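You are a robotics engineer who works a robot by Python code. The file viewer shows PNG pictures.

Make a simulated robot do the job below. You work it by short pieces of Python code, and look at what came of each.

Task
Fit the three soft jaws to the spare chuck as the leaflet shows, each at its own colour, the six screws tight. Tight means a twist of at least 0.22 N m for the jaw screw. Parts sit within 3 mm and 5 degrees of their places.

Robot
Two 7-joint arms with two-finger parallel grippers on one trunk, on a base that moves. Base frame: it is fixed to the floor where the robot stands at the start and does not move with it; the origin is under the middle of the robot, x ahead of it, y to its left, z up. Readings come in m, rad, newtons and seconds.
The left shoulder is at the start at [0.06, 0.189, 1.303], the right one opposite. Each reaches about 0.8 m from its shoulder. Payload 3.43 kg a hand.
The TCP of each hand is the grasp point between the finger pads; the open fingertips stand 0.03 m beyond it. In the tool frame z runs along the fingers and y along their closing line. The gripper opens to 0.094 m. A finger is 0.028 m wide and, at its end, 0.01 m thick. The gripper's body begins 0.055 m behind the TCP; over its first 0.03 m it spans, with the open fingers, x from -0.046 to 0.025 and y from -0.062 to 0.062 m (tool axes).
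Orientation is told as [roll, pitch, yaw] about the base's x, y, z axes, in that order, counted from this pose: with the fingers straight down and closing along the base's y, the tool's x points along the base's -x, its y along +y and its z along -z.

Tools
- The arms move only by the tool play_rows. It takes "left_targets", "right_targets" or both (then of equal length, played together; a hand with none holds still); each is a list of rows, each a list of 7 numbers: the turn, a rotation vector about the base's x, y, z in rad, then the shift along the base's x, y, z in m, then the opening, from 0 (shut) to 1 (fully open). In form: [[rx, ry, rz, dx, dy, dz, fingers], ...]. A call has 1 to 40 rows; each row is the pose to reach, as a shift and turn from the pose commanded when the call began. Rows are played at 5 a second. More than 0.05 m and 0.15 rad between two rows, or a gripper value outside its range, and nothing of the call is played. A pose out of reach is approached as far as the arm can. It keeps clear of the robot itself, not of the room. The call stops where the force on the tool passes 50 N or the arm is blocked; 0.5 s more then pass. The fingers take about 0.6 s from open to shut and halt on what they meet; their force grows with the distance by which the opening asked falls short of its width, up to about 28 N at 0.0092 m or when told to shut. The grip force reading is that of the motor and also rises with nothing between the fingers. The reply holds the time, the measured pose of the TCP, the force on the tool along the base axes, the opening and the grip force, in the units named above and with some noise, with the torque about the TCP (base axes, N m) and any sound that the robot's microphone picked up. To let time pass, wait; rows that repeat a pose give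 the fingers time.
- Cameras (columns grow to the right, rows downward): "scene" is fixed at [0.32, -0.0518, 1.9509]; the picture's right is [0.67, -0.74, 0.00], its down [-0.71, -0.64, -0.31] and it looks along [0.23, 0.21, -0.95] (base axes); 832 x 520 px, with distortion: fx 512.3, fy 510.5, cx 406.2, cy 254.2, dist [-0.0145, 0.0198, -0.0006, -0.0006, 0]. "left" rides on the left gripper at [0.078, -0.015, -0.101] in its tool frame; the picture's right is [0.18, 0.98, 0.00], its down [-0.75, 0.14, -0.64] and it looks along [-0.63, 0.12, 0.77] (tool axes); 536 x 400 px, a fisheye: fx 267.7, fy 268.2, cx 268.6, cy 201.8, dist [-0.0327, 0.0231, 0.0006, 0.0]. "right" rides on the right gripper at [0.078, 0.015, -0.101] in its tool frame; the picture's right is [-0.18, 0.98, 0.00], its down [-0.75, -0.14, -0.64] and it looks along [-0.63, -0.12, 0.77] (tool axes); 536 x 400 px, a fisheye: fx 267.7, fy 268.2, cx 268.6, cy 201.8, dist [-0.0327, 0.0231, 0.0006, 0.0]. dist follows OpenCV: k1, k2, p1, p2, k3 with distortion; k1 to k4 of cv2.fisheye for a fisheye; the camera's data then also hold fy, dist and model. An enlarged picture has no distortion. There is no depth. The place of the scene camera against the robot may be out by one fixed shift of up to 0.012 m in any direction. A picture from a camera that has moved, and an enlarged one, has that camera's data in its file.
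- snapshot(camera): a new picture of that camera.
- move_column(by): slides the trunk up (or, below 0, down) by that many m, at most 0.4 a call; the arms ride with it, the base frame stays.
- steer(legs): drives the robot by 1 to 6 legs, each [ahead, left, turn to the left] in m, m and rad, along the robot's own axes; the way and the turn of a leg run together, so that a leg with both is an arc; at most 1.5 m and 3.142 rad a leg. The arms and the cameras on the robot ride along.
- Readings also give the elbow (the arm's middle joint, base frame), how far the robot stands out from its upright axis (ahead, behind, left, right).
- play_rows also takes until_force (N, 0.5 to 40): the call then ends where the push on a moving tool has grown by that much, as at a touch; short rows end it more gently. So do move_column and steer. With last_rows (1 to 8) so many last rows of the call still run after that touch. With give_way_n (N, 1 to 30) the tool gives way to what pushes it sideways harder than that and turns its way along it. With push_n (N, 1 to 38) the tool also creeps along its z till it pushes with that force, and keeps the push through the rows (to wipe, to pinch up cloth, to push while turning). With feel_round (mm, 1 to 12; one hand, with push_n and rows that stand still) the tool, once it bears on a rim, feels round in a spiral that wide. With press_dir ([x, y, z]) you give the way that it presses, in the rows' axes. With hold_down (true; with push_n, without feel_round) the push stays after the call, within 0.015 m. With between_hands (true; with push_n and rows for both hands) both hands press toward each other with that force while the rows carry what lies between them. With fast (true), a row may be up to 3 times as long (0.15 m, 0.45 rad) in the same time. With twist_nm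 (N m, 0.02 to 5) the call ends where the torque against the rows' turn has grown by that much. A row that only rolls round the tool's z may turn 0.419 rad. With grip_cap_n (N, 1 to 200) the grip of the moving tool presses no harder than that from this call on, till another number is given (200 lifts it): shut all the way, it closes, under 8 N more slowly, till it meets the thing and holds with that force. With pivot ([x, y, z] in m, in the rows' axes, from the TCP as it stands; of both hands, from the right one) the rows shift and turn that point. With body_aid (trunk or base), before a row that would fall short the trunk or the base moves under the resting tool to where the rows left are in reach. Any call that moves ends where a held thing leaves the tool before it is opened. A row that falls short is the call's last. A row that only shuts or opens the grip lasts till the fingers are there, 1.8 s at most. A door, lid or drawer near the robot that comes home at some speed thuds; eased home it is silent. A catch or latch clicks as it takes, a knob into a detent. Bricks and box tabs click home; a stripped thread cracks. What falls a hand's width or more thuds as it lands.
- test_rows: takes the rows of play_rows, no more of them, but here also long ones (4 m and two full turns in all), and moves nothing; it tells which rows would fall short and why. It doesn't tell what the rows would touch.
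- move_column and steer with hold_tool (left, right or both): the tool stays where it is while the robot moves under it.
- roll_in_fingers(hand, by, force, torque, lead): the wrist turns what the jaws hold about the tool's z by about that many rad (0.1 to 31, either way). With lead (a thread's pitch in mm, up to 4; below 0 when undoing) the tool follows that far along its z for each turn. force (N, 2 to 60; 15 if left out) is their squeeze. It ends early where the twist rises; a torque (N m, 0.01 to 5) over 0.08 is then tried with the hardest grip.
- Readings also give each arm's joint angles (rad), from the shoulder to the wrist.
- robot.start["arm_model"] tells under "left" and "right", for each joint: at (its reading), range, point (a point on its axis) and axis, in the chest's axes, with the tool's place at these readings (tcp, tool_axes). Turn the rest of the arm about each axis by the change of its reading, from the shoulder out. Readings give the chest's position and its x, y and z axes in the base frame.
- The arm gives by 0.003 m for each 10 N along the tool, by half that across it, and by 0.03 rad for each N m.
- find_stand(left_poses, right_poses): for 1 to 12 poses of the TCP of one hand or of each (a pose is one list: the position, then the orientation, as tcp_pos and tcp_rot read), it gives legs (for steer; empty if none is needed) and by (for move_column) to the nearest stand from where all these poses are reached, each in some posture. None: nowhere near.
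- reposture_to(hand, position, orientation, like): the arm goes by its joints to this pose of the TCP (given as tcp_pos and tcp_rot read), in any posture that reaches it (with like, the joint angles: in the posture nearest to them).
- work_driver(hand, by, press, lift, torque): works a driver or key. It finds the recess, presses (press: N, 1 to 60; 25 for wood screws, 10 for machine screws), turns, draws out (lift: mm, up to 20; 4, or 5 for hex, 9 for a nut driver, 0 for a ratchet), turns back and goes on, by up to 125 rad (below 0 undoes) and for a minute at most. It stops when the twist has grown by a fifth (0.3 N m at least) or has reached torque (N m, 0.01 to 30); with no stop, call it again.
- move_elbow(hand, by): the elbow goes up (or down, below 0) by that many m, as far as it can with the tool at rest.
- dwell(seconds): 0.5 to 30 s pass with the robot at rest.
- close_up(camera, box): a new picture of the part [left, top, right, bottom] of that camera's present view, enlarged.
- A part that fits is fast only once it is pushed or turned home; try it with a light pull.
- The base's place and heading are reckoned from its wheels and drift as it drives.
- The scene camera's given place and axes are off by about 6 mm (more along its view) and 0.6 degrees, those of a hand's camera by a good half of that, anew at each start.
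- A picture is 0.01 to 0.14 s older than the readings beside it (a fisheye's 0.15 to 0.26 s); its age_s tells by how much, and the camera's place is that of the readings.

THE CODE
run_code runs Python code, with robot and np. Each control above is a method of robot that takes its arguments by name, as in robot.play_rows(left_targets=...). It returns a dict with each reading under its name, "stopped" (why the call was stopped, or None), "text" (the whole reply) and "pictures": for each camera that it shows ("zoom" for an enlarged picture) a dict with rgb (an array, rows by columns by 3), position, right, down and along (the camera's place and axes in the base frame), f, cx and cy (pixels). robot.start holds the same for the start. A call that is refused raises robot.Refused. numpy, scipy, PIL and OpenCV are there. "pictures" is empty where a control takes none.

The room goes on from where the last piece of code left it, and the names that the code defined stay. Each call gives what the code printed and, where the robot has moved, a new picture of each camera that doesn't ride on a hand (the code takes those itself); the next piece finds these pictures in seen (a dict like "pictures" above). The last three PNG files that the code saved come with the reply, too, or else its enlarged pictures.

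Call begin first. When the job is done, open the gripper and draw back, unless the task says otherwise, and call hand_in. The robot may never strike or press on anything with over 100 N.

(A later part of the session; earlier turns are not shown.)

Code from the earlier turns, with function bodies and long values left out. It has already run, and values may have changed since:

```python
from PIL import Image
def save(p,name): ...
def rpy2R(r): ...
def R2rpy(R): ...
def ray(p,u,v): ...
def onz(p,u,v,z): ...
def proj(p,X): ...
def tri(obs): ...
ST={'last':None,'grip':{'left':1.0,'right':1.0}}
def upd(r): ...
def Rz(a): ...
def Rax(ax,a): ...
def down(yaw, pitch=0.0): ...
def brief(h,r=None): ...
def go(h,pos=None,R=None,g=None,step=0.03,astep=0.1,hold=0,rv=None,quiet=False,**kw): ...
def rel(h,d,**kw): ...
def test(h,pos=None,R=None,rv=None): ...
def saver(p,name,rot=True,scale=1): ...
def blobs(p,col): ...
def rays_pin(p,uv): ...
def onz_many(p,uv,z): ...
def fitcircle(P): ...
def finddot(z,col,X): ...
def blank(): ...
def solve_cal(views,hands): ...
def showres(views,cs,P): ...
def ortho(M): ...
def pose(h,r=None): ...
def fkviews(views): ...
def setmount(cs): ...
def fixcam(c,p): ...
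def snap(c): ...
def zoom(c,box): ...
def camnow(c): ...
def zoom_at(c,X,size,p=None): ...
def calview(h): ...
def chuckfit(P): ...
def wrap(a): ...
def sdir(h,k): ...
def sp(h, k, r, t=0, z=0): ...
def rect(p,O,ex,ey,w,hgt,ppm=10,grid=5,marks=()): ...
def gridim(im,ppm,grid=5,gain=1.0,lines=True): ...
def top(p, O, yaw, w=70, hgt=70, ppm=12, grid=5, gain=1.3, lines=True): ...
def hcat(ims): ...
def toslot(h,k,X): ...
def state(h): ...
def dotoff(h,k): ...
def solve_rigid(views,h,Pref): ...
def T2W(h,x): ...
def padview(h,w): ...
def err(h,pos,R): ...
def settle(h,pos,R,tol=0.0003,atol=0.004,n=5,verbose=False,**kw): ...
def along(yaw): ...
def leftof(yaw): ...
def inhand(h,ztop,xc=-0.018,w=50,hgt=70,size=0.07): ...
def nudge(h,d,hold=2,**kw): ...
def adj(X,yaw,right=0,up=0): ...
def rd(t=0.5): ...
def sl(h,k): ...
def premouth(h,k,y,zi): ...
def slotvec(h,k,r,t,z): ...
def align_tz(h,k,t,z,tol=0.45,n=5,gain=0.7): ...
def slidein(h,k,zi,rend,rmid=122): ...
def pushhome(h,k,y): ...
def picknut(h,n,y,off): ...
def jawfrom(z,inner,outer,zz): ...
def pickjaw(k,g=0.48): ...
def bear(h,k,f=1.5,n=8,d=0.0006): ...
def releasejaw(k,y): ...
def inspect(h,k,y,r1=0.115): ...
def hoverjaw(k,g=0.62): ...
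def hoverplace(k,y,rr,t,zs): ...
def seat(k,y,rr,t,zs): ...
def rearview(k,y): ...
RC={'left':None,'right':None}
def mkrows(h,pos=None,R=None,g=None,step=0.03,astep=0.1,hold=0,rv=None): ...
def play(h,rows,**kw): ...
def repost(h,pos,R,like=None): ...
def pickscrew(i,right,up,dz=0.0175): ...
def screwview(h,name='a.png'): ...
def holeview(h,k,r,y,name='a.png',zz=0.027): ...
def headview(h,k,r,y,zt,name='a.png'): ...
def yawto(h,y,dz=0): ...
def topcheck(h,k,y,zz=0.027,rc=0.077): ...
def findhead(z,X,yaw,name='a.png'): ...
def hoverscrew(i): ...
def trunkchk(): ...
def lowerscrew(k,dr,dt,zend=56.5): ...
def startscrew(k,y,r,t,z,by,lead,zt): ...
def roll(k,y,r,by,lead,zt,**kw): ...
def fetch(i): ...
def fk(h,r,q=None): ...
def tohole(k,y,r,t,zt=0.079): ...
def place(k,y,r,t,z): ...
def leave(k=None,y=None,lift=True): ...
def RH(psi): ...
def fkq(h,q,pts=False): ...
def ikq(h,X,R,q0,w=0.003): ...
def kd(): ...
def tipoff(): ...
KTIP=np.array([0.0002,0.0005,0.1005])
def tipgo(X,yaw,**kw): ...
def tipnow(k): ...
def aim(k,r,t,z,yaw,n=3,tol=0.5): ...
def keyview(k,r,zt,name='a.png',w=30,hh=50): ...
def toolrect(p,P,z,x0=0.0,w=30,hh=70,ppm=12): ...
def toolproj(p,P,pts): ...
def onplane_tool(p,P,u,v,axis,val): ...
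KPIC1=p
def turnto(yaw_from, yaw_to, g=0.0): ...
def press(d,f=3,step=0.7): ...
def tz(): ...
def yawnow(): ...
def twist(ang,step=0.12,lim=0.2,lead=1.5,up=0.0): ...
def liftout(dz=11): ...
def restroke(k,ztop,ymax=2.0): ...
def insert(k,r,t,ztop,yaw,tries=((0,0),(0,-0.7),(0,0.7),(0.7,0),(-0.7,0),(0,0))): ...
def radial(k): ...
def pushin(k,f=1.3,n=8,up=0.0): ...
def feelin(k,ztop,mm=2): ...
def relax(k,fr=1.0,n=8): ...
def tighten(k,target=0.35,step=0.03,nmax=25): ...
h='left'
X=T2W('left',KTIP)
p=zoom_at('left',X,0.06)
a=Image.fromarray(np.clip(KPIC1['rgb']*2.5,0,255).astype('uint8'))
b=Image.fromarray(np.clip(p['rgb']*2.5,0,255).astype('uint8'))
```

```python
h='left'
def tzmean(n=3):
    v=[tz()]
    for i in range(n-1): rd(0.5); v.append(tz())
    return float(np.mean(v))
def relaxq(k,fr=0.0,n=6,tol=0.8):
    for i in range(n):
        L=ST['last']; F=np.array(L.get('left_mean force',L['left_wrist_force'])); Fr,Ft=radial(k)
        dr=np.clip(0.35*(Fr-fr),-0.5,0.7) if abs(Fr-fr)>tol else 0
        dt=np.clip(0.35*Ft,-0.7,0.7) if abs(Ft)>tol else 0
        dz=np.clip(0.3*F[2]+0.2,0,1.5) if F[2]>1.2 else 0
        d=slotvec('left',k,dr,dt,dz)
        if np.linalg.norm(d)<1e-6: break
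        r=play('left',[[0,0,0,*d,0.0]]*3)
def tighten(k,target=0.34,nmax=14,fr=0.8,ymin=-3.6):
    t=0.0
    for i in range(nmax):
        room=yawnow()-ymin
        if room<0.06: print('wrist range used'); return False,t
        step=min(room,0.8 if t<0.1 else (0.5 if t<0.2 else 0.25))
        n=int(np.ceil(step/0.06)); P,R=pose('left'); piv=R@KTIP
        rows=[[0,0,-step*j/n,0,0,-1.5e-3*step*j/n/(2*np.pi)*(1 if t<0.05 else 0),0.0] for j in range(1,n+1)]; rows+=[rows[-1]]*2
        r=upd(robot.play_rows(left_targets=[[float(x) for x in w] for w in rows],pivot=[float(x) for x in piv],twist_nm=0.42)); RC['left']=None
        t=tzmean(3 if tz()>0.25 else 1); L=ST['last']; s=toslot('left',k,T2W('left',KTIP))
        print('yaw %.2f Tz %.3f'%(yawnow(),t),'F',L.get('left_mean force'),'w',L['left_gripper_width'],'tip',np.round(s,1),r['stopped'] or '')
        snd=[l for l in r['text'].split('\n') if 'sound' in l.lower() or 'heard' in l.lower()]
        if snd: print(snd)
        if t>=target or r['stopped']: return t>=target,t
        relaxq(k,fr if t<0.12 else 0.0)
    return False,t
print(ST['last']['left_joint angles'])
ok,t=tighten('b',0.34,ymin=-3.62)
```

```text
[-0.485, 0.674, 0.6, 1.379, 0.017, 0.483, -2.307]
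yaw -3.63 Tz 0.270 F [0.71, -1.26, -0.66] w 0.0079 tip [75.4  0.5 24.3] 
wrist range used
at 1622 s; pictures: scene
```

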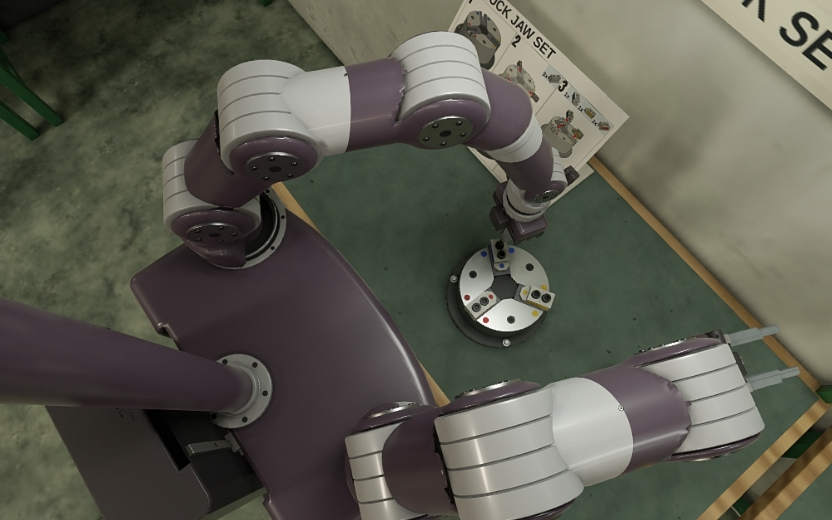

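```python
h='left'
def unload(a=0.07):
    r=play('left',[[0,0,a/2,0,0,0,0.0]]+[[0,0,a,0,0,0,0.0]]*2); print('unloaded Tz',tz())
def insert(k,r,t,ztop,yaw,feel=False,tries=((0,0),(-0.6,0),(0,-0.6),(0,0.6),(0.6,0))):
    for dr,dt in tries:
        X=sp('left',k,(r+dr)/1e3,(t+dt)/1e3,(ztop+1.5)/1e3)
        tipgo(X+np.array([0,0,0.005]),yaw,step=0.01,hold=1)
        tipgo(X,yaw,step=0.0015,hold=3)
        for i in range(2):
            e=X-T2W('left',KTIP)
            if np.linalg.norm(e[:2])<0.5e-3: break
            nudge('left',np.array([e[0],e[1],-0.0003])*0.8)
        rr=press(12,4,0.6); rd(0.5); s=tipnow(k)
        if ztop-4.5<=s[2]<ztop-1.0:
            rows=[[0,0,a,0,0,-0.0006*(i+1),0.0] for i,a in enumerate([0.03,0.06,0.03,0,-0.03,-0.06,-0.03,0,0,0])]
            play('left',rows,until_force=6); rd(0.5); s=tipnow(k)
        if s[2]<ztop-4.5: print('  IN'); return s
        if feel:
            rr=upd(robot.play_rows(left_targets=[[0,0,0,0,0,0,0.0]]*3,push_n=6,feel_round=2)); RC['left']=None
            print('  feel:',rr['stopped'],rr.get('the left tool went since the first touch'),rr['time']); rd(0.5); s=tipnow(k)
            if s[2]<ztop-4.5: print('  IN by feel'); return s
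        print('  not in')
    return None
unload(); y=yawnow(); liftout(); y2=y+3*np.pi/3; turnto(y,y2)
s=insert('b',76.7,0.0,30.7,y2,feel=True,tries=((0,0),))
if s is None: keyview('b',77,30.7)
else:
    relaxq('b'); ok,t=tighten('b',0.34,nmax=5)
```

```text
unloaded Tz 0.01
tip rtz [77.21 -0.45 30.52] lean mrad [-2.   3.6] yaw -0.413 F [-0.11, 0.23, -0.08] T [-0.02, -0.03, 0.0] w 0.0077 gf 27.8 trunk -2.1
  feel: stopped in row 3 (left hand): it sank and bears again, or is held from two sides; the commanded pose is now the measured one [0.0018, 0.002, -0.0059] 1641.2
tip rtz [79.16  0.35 24.64] lean mrad [-7.5 -1.9] yaw -0.412 F [0.0, 0.58, 0.12] T [0.02, 0.05, 0.02] w 0.0077 gf 28.1 trunk -2.0
  IN by feel
yaw -0.89 Tz 0.360 F [0.95, 2.38, -1.45] w 0.008 tip [81.9  0.4 25.7] stopped in row 11 (left hand): the torque grew by the amount asked; the commanded pose is now the measured one
at 1649 s; pictures: scene
```

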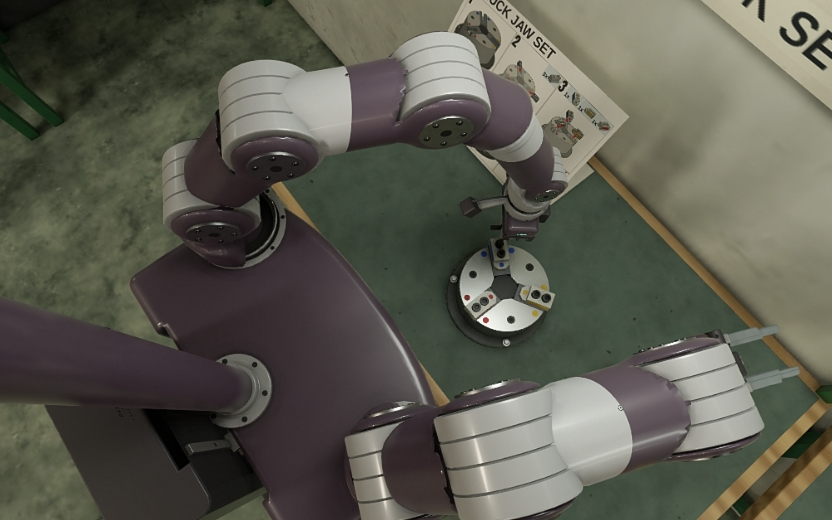

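```python
h='left'
unload(); relaxq('b'); tipnow('b')
p=keyview('b',77,30.5,'a.png',40,70)
def keycmp(name='b.png'):
    X=T2W('left',np.array([0.0002,0.0005,0.1005])); p=zoom_at('left',X,0.06)
    a=Image.fromarray(np.clip(KPIC1['rgb']*2.5,0,255).astype('uint8')); b=Image.fromarray(np.clip(p['rgb']*2.5,0,255).astype('uint8'))
    hcat([a,b]).save(name); return p
p=keycmp()
```

```text
unloaded Tz 0.0
tip rtz [83.05  0.31 25.47] lean mrad [-9.6  5.2] yaw -0.831 F [0.24, 0.73, -0.85] T [0.17, -0.17, 0.03] w 0.0078 gf 28.0 trunk -1.5
at 1663 s; pictures: scene, a.png, b.png
```

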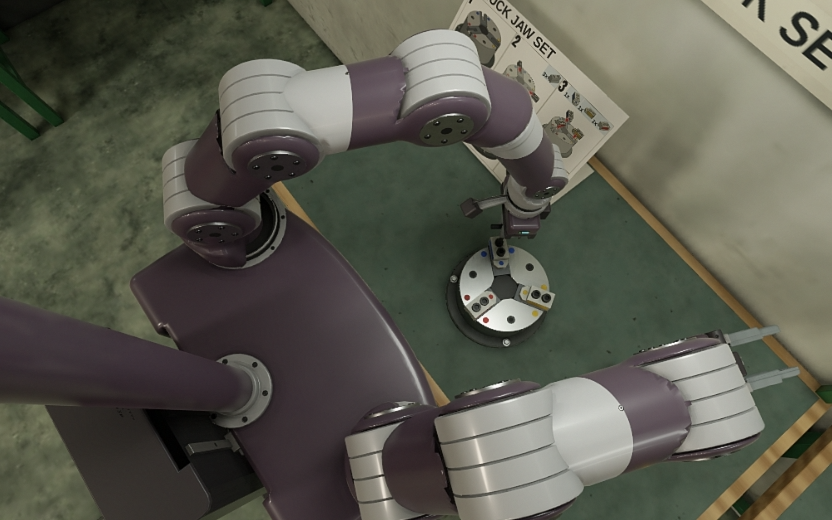

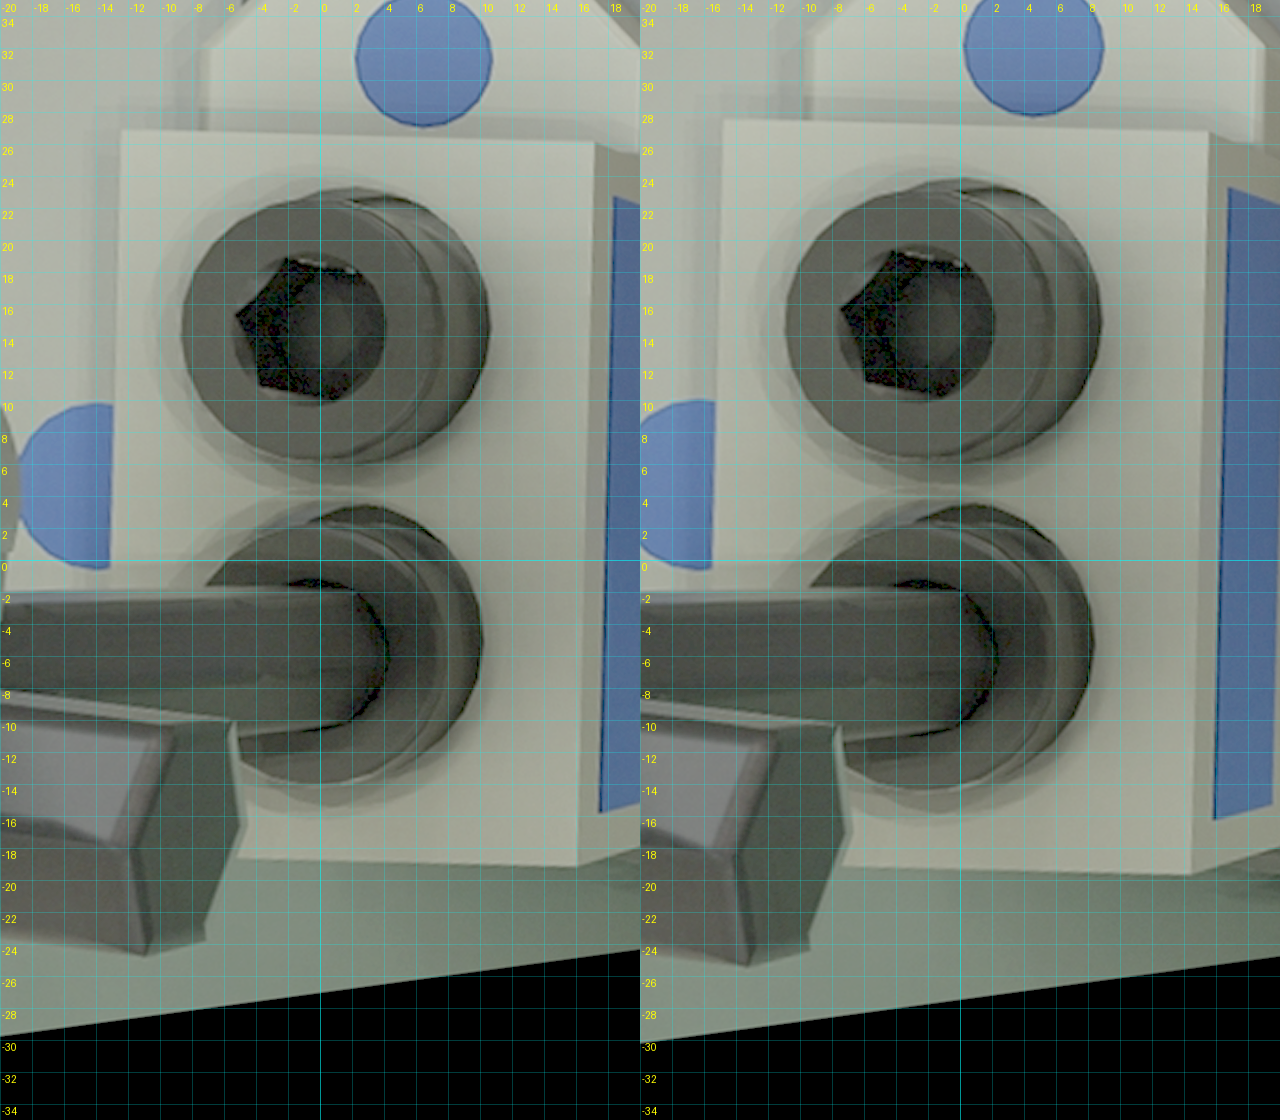

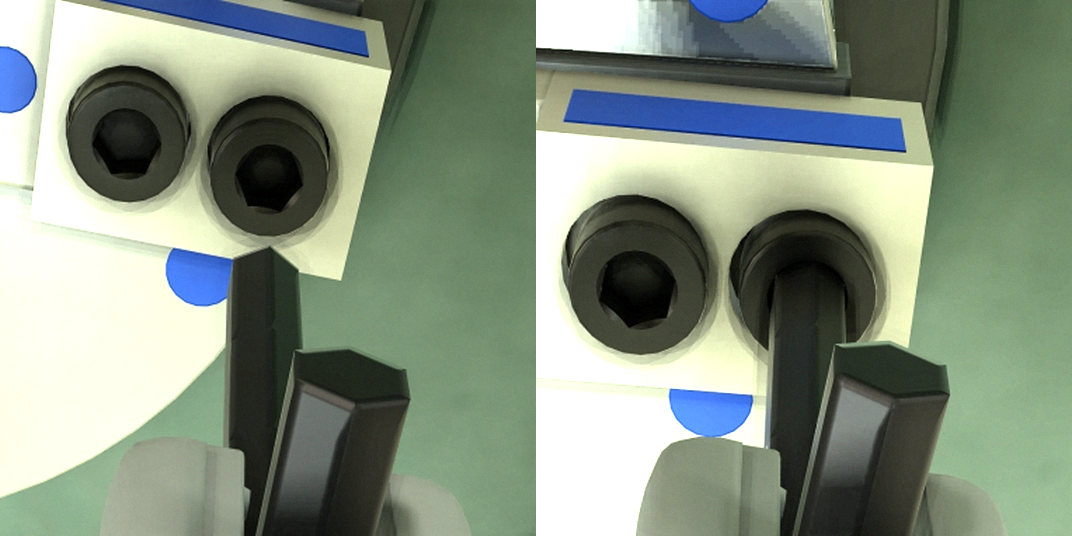

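```python
h='left'
d=slotvec(h,'b',-0.6,0,0)
for i in range(16):
    r=play(h,[[0,0,0,*d,0.0]]*3); 
    Fr,Ft=radial('b')
    s=toslot(h,'b',T2W(h,KTIP)); print(np.round(s,2),'Fr %.2f Ft %.2f'%(Fr,Ft),r['left_mean force'],r['left_wrist_torque'],r['left_gripper_width'],np.round(pose(h)[1][:2,2]*1e3,1))
    if Fr>4.0: break
p=keyview('b',77,30.5,'a.png',40,70)
```

```text
[83.49  0.73 26.34] Fr 2.67 Ft 0.19 [1.89, 1.89, -0.15] [0.04, -0.07, 0.07] 0.0079 [-4.6  8.3]
[84.02  1.19 25.72] Fr 4.79 Ft 0.16 [3.26, 3.51, 2.1] [0.36, -0.28, 0.08] 0.0079 [-2.5 10.6]
at 1670 s; pictures: scene, a.png
```

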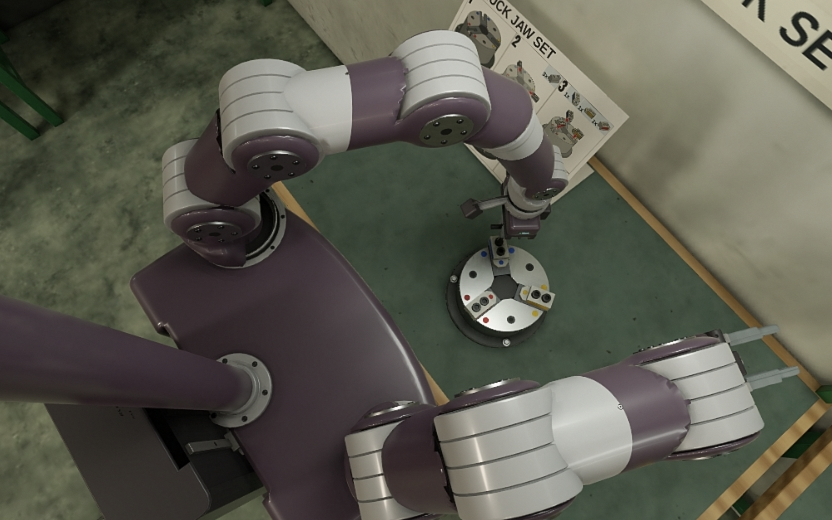

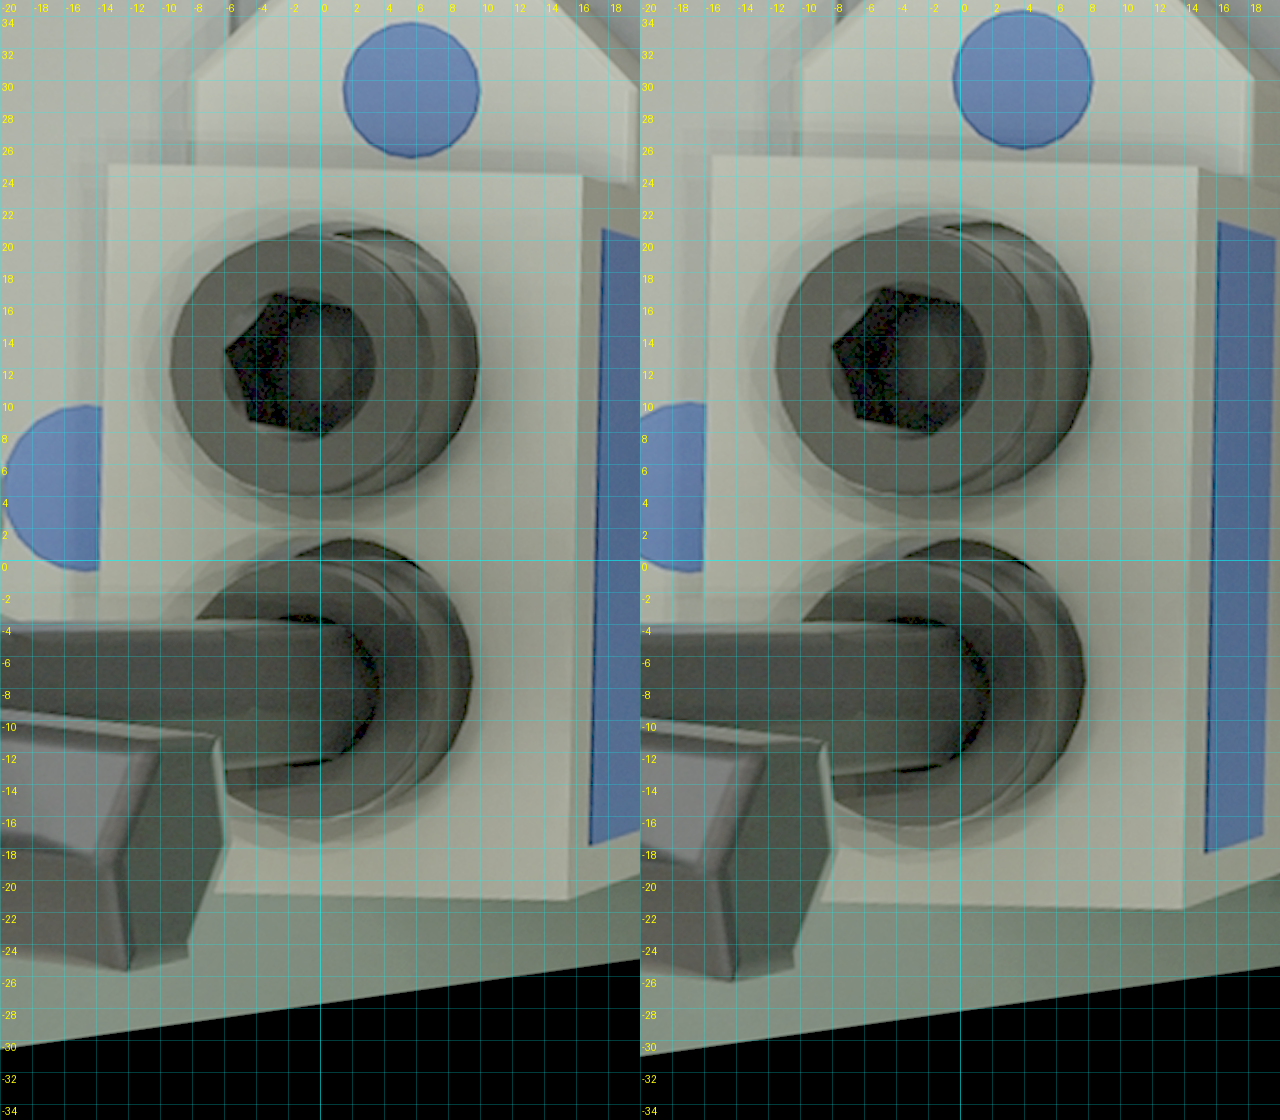

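```python
h='left'
P,R=pose(h); piv=R@KTIP; d=slotvec(h,'b',1.6,0,0.3)
n=18
rows=[[0,0,2.6*j/n,*(d*min(1,j/3)+np.array([0,0,0.0004*j/n])),0.0] for j in range(1,n+1)]; rows+=[rows[-1]]*2
r=upd(robot.play_rows(left_targets=[[float(x) for x in w] for w in rows],pivot=[float(x) for x in piv])); RC['left']=None
print(r['stopped']); tipnow('b'); print(radial('b'))
p=keyview('b',77,30.5,'a.png',40,70)
```

```text
None
tip rtz [85.2   1.41 25.73] lean mrad [ 4.1 -3.2] yaw 1.770 F [1.43, 2.2, -0.1] T [0.22, -0.19, -0.06] w 0.0079 gf 27.9 trunk -1.9
(np.float64(2.598990449091195), np.float64(-0.3607612029201452))
at 1679 s; pictures: scene, a.png
```

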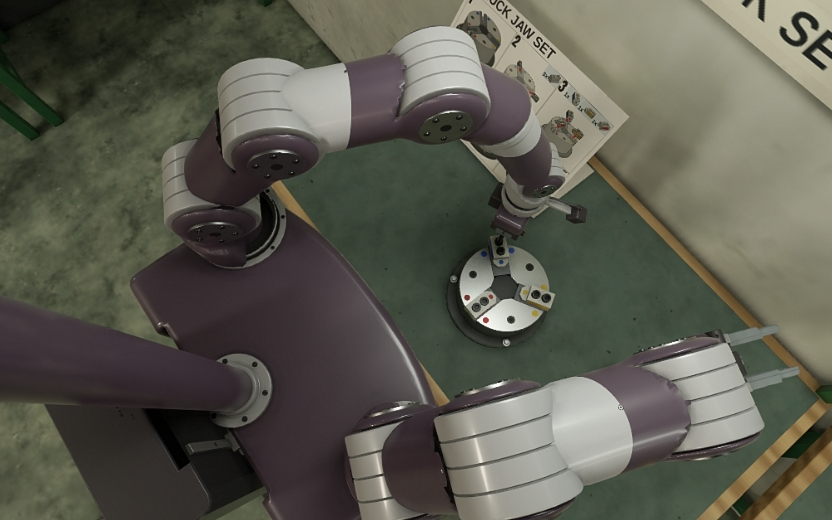

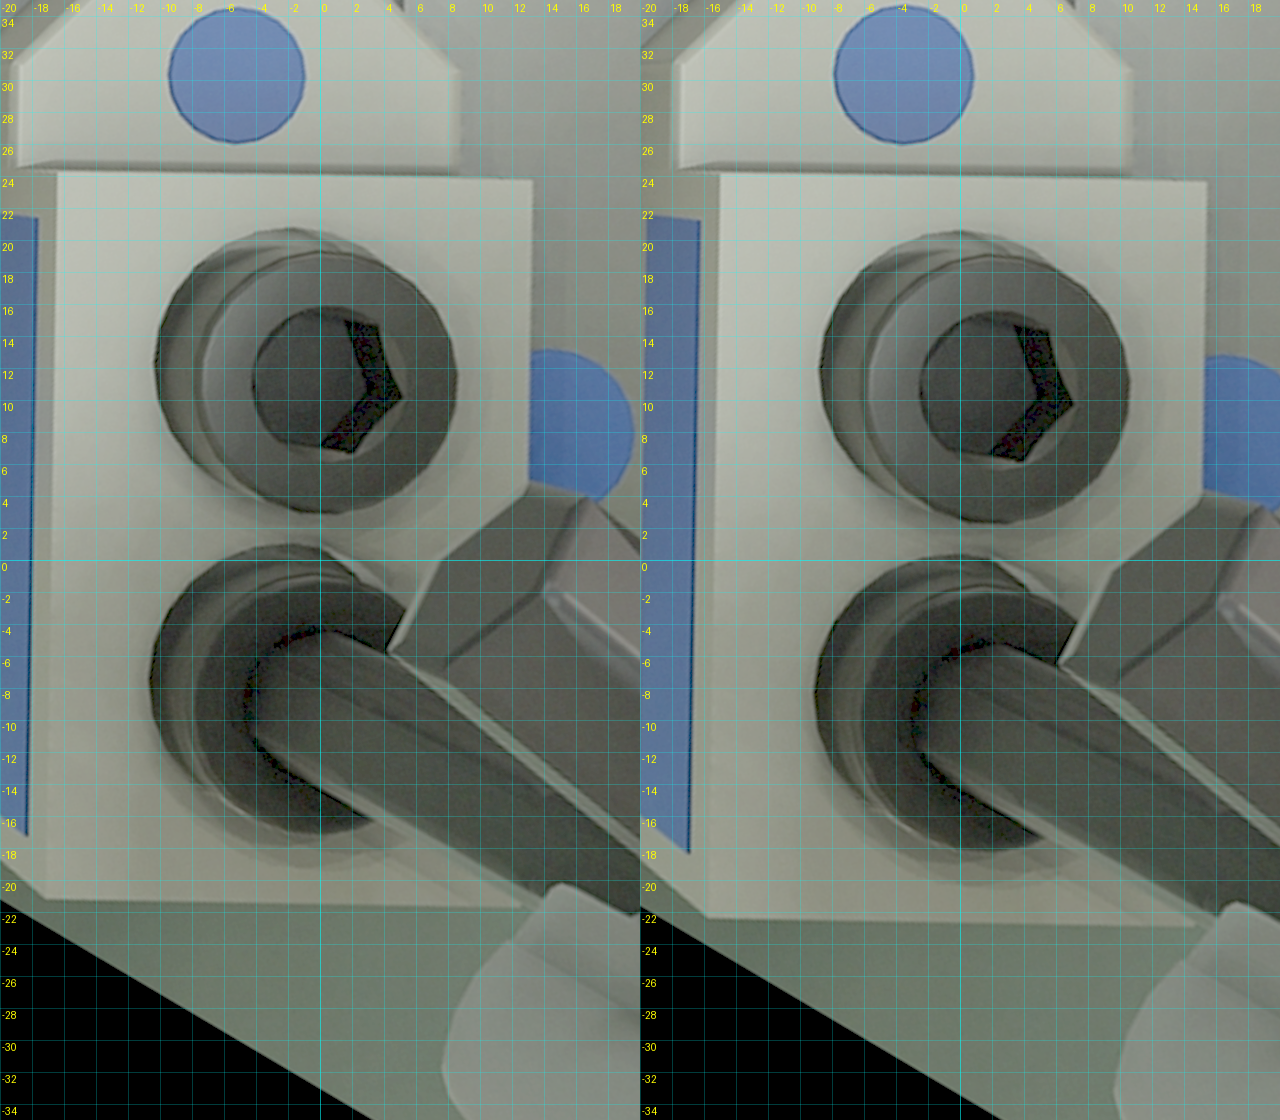

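```python
h='left'
rd(2.0); tipnow('b'); print(radial('b'))
d=slotvec(h,'b',-0.6,0,0)
for i in range(6):
    r=play(h,[[0,0,0,*d,0.0]]*3); 
    Fr,Ft=radial('b')
    s=toslot(h,'b',T2W(h,KTIP)); print(np.round(s,2),'Fr %.2f Ft %.2f'%(Fr,Ft),r['left_mean force'],r['left_wrist_torque'],r['left_gripper_width'],np.round(pose(h)[1][:2,2]*1e3,1))
    if Fr>4.0: break
p=keyview('b',77,30.5,'a.png',40,70)
```

```text
tip rtz [85.15  1.39 25.75] lean mrad [ 4.2 -3.2] yaw 1.770 F [1.58, 2.47, -0.44] T [0.18, -0.13, -0.08] w 0.0078 gf 28.2 trunk -1.9
(np.float64(2.9012526569092336), np.float64(-0.4243029822858531))
[84.86  1.41 25.75] Fr 2.57 Ft -0.58 [1.24, 2.32, 0.16] [0.17, -0.12, -0.06] 0.0078 [ 3.6 -3.9]
[84.44  1.46 25.67] Fr 4.13 Ft -0.10 [2.63, 3.19, -0.67] [0.25, -0.18, -0.02] 0.0078 [ 5.4 -1.6]
at 1683 s; pictures: scene, a.png
```

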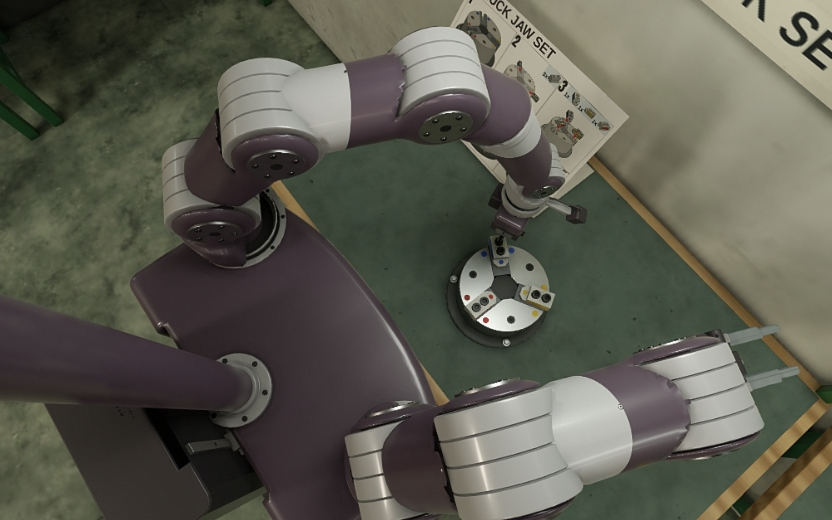

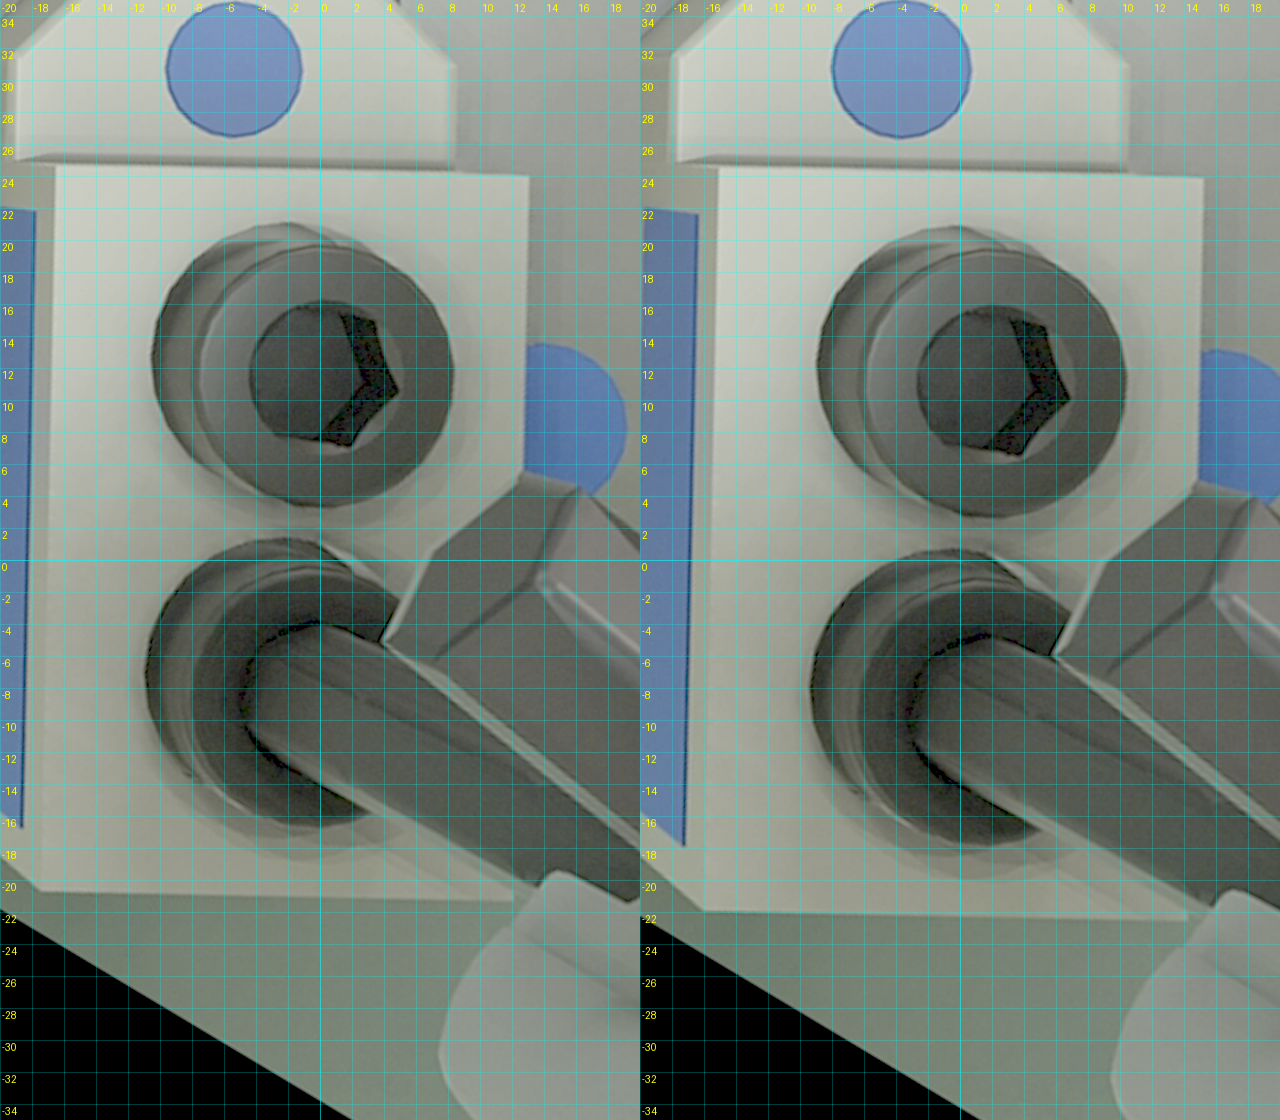

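```python
h='left'
print(ST['last']['left_joint angles'])
P,R=pose(h); piv=R@KTIP; d=slotvec(h,'b',0.7,0,0.1)
n=5
rows=[[0,0,0.46*j/n,*(d*min(1,j/3)),0.0] for j in range(1,n+1)]; rows+=[rows[-1]]*2
r=upd(robot.play_rows(left_targets=[[float(x) for x in w] for w in rows],pivot=[float(x) for x in piv])); RC['left']=None
print(r['stopped']); tipnow('b'); print(radial('b'),ST['last']['left_joint angles'])
def shove(k,n=20,fmax=4.0,st=0.6):
    d=slotvec('left',k,-st,0,0)
    for i in range(n):
        r=play('left',[[0,0,0,*d,0.0]]*3); 
        Fr,Ft=radial(k)
        s=toslot('left',k,T2W('left',KTIP)); print(np.round(s,2),'Fr %.2f Ft %.2f Fz %.2f'%(Fr,Ft,r['left_mean force'][2]),r['left_wrist_torque'],r['left_gripper_width'],np.round(pose('left')[1][:2,2]*1e3,1))
        if Fr>fmax: break
shove('b')
```

```text
[-0.475, 0.684, 0.581, 1.388, -0.005, 0.482, 2.445]
None
tip rtz [84.13  0.88 23.09] lean mrad [ 7.3 -5.5] yaw 2.231 F [-0.13, 1.33, -3.26] T [0.12, -0.09, -0.04] w 0.0078 gf 27.9 trunk -2.9
(np.float64(0.919720590522135), np.float64(-0.9694916375965489)) [-0.473, 0.679, 0.585, 1.396, 0.0, 0.471, 2.901]
[84.36  1.89 23.95] Fr 2.35 Ft 0.15 Fz -0.47 [0.12, -0.18, -0.03] 0.0078 [13.9 -6.8]
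[84.29  1.33 23.13] Fr 2.14 Ft -0.25 Fz -0.36 [0.2, -0.16, 0.0] 0.0078 [11.4 -3.8]
[83.37  0.76 23.11] Fr 3.63 Ft -0.57 Fz -0.26 [0.29, -0.21, -0.01] 0.0078 [11.2 -0.9]
[83.07  1.55 26.14] Fr 3.75 Ft -0.60 Fz -0.47 [0.33, -0.22, -0.01] 0.0078 [13.6 -1.2]
[82.97  1.64 26.1 ] Fr 4.26 Ft -0.56 Fz 0.24 [0.32, -0.2, -0.03] 0.0078 [14.1 -0.5]
at 1688 s; pictures: scene
```

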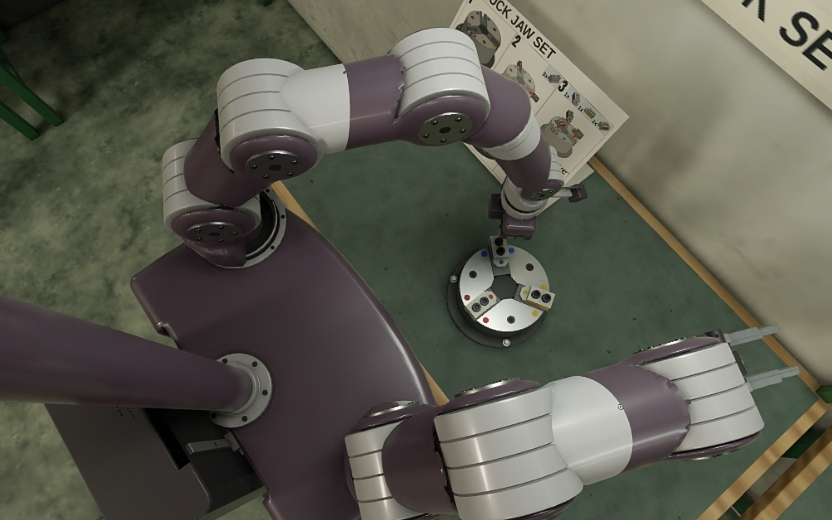

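```python
h='left'
relaxq('b',n=8); tipnow('b')
r=play('left',[[0,0,-0.03,0,0,0,0.0]]*2)
y=yawnow(); liftout(); rd(0.5); y2=y-3*np.pi/3; turnto(y,y2)
aim('b',85.5,0,37,y2)
p=keyview('b',85,30.5,'a.png',30,60)
p=keycmp()
```

```text
tip rtz [83.36  1.02 25.6 ] lean mrad [ 6.6 -9.6] yaw 2.230 F [-0.17, -0.28, -0.88] T [-0.02, 0.0, -0.02] w 0.0078 gf 28.1 trunk -1.7
tip rtz [84.93 -0.81 37.73] lean mrad [-5.2 -3.8] yaw -0.939 F [0.22, -0.34, -0.13] T [-0.01, 0.02, 0.02] w 0.0078 gf 27.4 trunk -1.7
at 1703 s; pictures: scene, a.png, b.png
```

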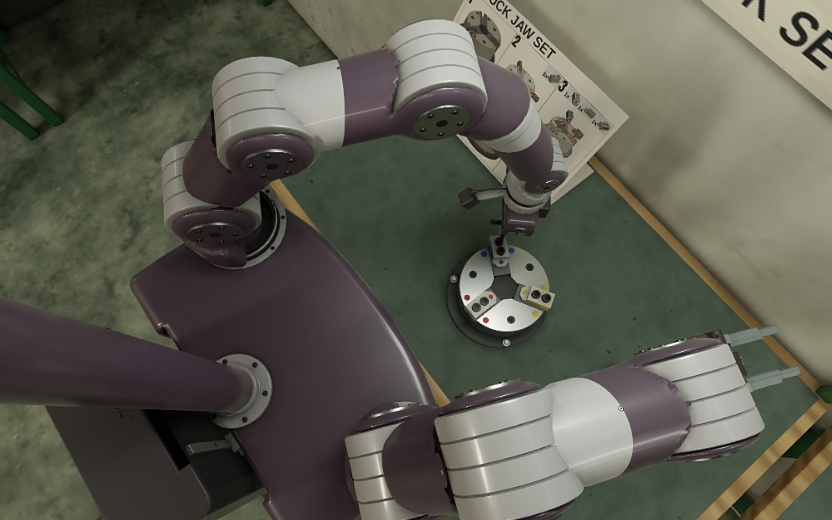

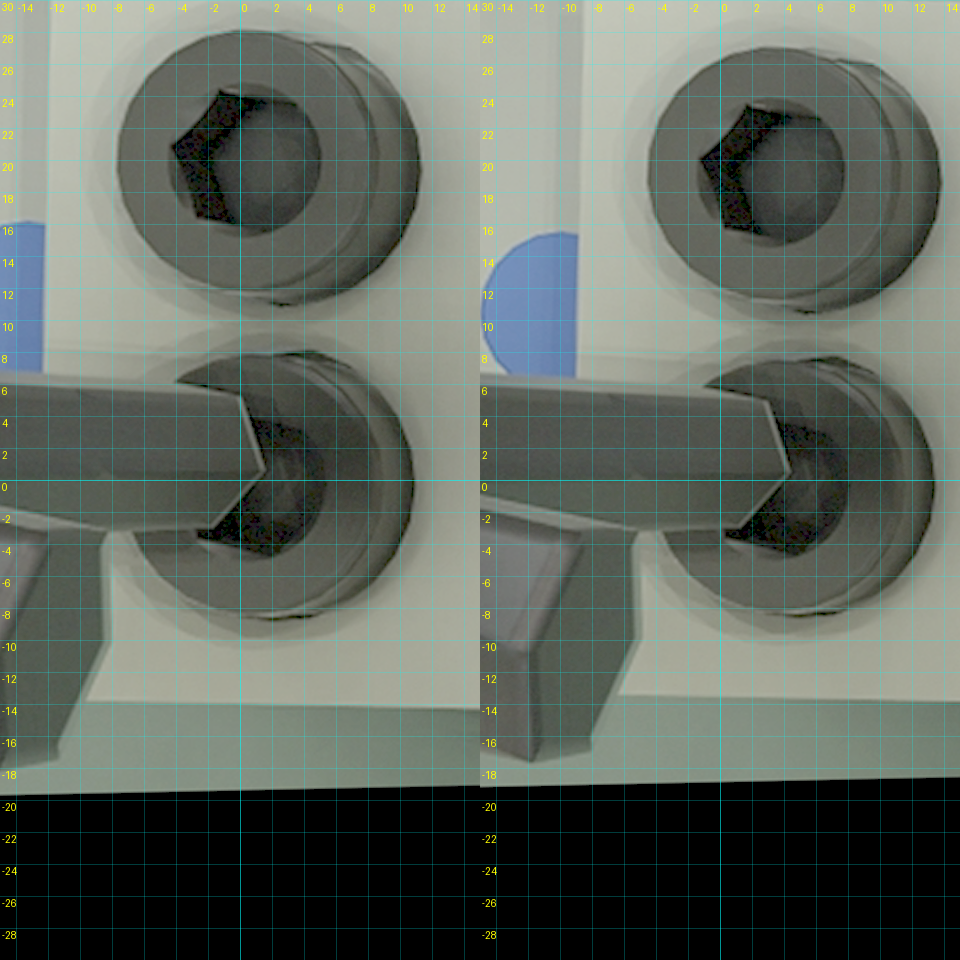

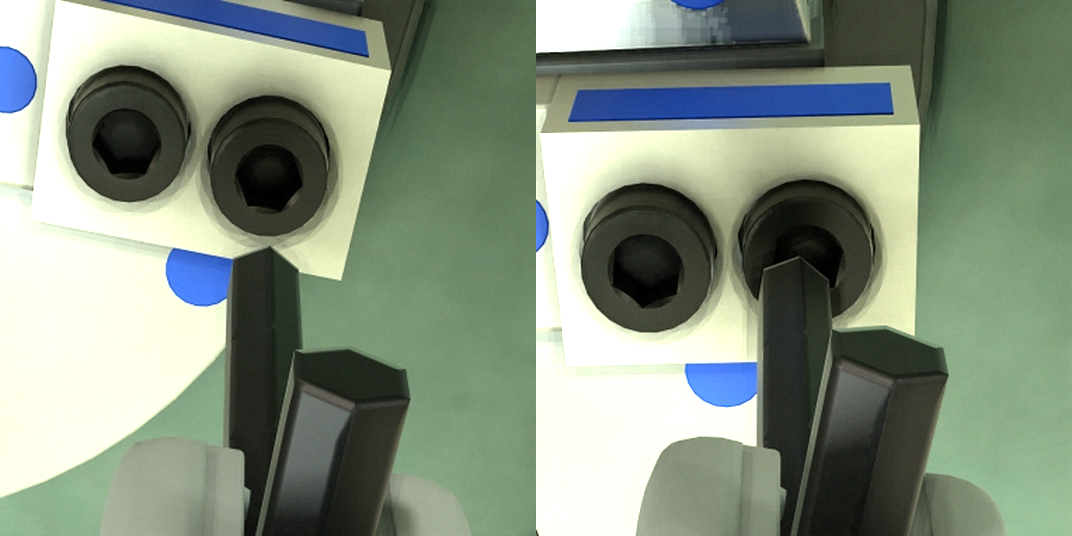

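```python
h='left'
KTIP=np.array([-0.0011,0.0001,0.1005])
nudge(h,slotvec(h,'b',1.3,-0.5,-0.5)); tipnow('b')
def goin(k,ztop,feel=True):
    s=toslot('left',k,T2W('left',KTIP))
    rr=press(s[2]-ztop+9,4,0.6); rd(0.5); s=tipnow(k)
    if ztop-4.5<=s[2]<ztop-1.0:
        rows=[[0,0,a,0,0,-0.0006*(i+1),0.0] for i,a in enumerate([0.03,0.06,0.03,0,-0.03,-0.06,-0.03,0,0,0])]
        play('left',rows,until_force=6); rd(0.5); s=tipnow(k)
    if s[2]<ztop-4.3: print('  IN'); return s
    if feel:
        rr=upd(robot.play_rows(left_targets=[[0,0,0,0,0,0,0.0]]*3,push_n=6,feel_round=2)); RC['left']=None
        print('  feel:',rr['stopped'],rr.get('the left tool went since the first touch'),rr['time']); rd(0.5); s=tipnow(k)
        if s[2]<ztop-4.3: print('  IN by feel'); return s
    print('  not in'); return None
s=goin('b',30.8)
if s is not None:
    relaxq('b')
    for i in range(4):
        r=twist(-0.5,0.06,0.45); 
    rd(0.5); tipnow('b')
    shove('b',n=24,fmax=3.0)
```

```text
tip rtz [86.02  0.11 36.66] lean mrad [-4.4 -4.4] yaw -0.939 F [0.03, 0.11, -0.18] T [0.02, 0.02, 0.03] w 0.0078 gf 28.0 trunk -1.7
tip rtz [85.31  0.28 25.45] lean mrad [-2.1 -5.9] yaw -0.937 F [1.0, -0.24, 0.2] T [-0.03, -0.04, -0.02] w 0.0078 gf 28.3 trunk -1.7
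  IN
turned -0.495 Tz -0.03 F [0.4, 0.3, -0.6] w 0.0078 stop: None []
turned -0.509 Tz -0.01 F [-0.9, 0.5, -0.9] w 0.0078 stop: None []
turned -0.493 Tz 0.03 F [-0.5, 0.7, -0.5] w 0.0078 stop: None []
turned -0.506 Tz -0.01 F [-0.6, 0.4, 0.1] w 0.0078 stop: None []
tip rtz [86.18  0.61 26.52] lean mrad [3.7 0.8] yaw 1.065 F [-0.89, 0.56, -0.47] T [0.01, 0.06, -0.01] w 0.0078 gf 28.7 trunk -0.6
[85.23  0.67 26.49] Fr 0.90 Ft -0.82 Fz 0.01 [0.12, 0.06, -0.02] 0.0078 [5.6 3.2]
[85.2   0.69 26.49] Fr 0.59 Ft -1.67 Fz -0.45 [0.13, -0.01, -0.04] 0.0078 [5.6 3.2]
[84.18  1.66 26.86] Fr 0.93 Ft -1.06 Fz 1.16 [0.17, 0.01, -0.05] 0.0078 [8.5 3.3]
[83.74  0.37 25.85] Fr 0.93 Ft -0.98 Fz -0.43 [0.09, 0.02, 0.0] 0.0078 [6.2 4. ]
[82.72  1.35 26.81] Fr 0.78 Ft -0.69 Fz -0.58 [0.06, 0.02, -0.01] 0.0078 [ 8.8 -0.5]
[81.36  1.03 26.29] Fr 0.68 Ft -0.75 Fz -0.82 [0.1, 0.01, -0.02] 0.0078 [7.9 1.4]
[81.1   1.02 26.29] Fr 0.81 Ft -0.16 Fz -0.63 [0.06, 0.01, 0.0] 0.0078 [7.3 0.6]
[80.55  1.33 26.53] Fr 0.51 Ft -1.33 Fz -0.20 [0.1, 0.01, 0.01] 0.0078 [7.9 1.3]
[80.56  1.31 26.53] Fr 0.54 Ft -0.96 Fz -0.52 [0.12, 0.01, 0.01] 0.0078 [7.9 1.2]
[79.27  1.38 26.53] Fr 0.61 Ft -0.81 Fz -0.24 [0.14, -0.02, -0.01] 0.0078 [7.9 1.3]
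[78.41  1.46 26.51] Fr 1.23 Ft -0.30 Fz -0.19 [0.12, -0.01, -0.01] 0.0078 [7.9 1.3]
[78.42  1.4  26.53] Fr 0.57 Ft -0.61 Fz -0.36 [0.07, 0.01, -0.04] 0.0078 [7.9 1.2]
[77.19  1.4  26.53] Fr 1.07 Ft -0.63 Fz 0.15 [0.1, 0.03, 0.01] 0.0078 [7.9 1.2]
[77.09  0.08 25.83] Fr 0.31 Ft 0.14 Fz -0.78 [0.0, 0.02, 0.02] 0.0078 [6.9 0.2]
[77.01  0.06 25.96] Fr 1.38 Ft -0.60 Fz 0.02 [0.11, -0.04, -0.04] 0.0078 [7.5 3.8]
[76.97  0.08 25.96] Fr 1.08 Ft -0.50 Fz 0.19 [0.12, -0.09, 0.03] 0.0078 [7.5 3.8]
[76.17  1.8  26.94] Fr 2.48 Ft -0.63 Fz 0.05 [0.23, -0.08, 0.01] 0.0078 [11.3  3.4]
[76.26  1.86 26.9 ] Fr 2.81 Ft -0.91 Fz -0.68 [0.26, -0.1, -0.04] 0.0078 [12.1  4.4]
[76.02  0.11 25.94] Fr 3.58 Ft -0.51 Fz -0.45 [0.24, -0.18, -0.01] 0.0078 [11.   7.7]
at 1736 s; pictures: scene
```

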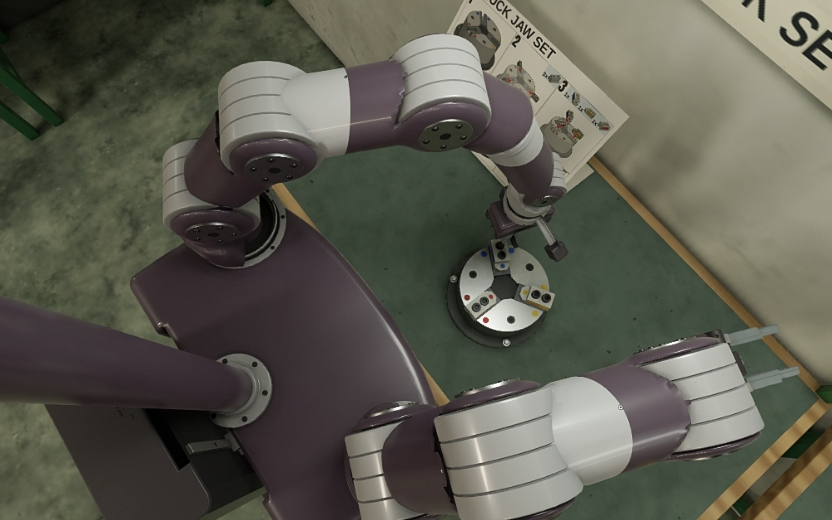

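```python
h='left'
relaxq('b',fr=1.3,tol=0.6); tipnow('b')
for i in range(4):
    r=twist(0.57,0.08,0.15); rd(0.5); relaxq('b',fr=1.3,tol=0.6)
tipnow('b')
relaxq('b',fr=0); unload(0.03); YBO=yawnow(); liftout()
aim('b',57,0,38,-0.7)
p=keyview('b',67,30.8,'a.png',34,56)
```

```text
tip rtz [75.66  0.47 26.32] lean mrad [11.9  2.8] yaw 1.062 F [1.25, 0.94, -0.19] T [0.13, -0.12, -0.01] w 0.0078 gf 28.6 trunk -0.9
turned 0.567 Tz 0.05 F [-1.1, 0.7, 0.7] w 0.0078 stop: None []
turned 0.569 Tz 0.0 F [1.1, 1.6, -0.7] w 0.0078 stop: None []
turned 0.566 Tz 0.04 F [-0.3, 1.9, -0.4] w 0.0078 stop: None []
turned 0.566 Tz 0.04 F [1.6, 1.8, 2.2] w 0.0078 stop: None []
tip rtz [76.28 -0.87 26.12] lean mrad [-0.2 -2.4] yaw -1.219 F [1.07, 0.95, -0.32] T [0.13, -0.05, -0.05] w 0.0078 gf 28.4 trunk -2.2
unloaded Tz 0.02
tip rtz [57.13  0.15 38.38] lean mrad [-1.1  3. ] yaw -0.700 F [-0.11, -0.63, 0.16] T [0.01, -0.01, -0.01] w 0.0078 gf 28.5 trunk -2.8
at 1762 s; pictures: scene, a.png
```

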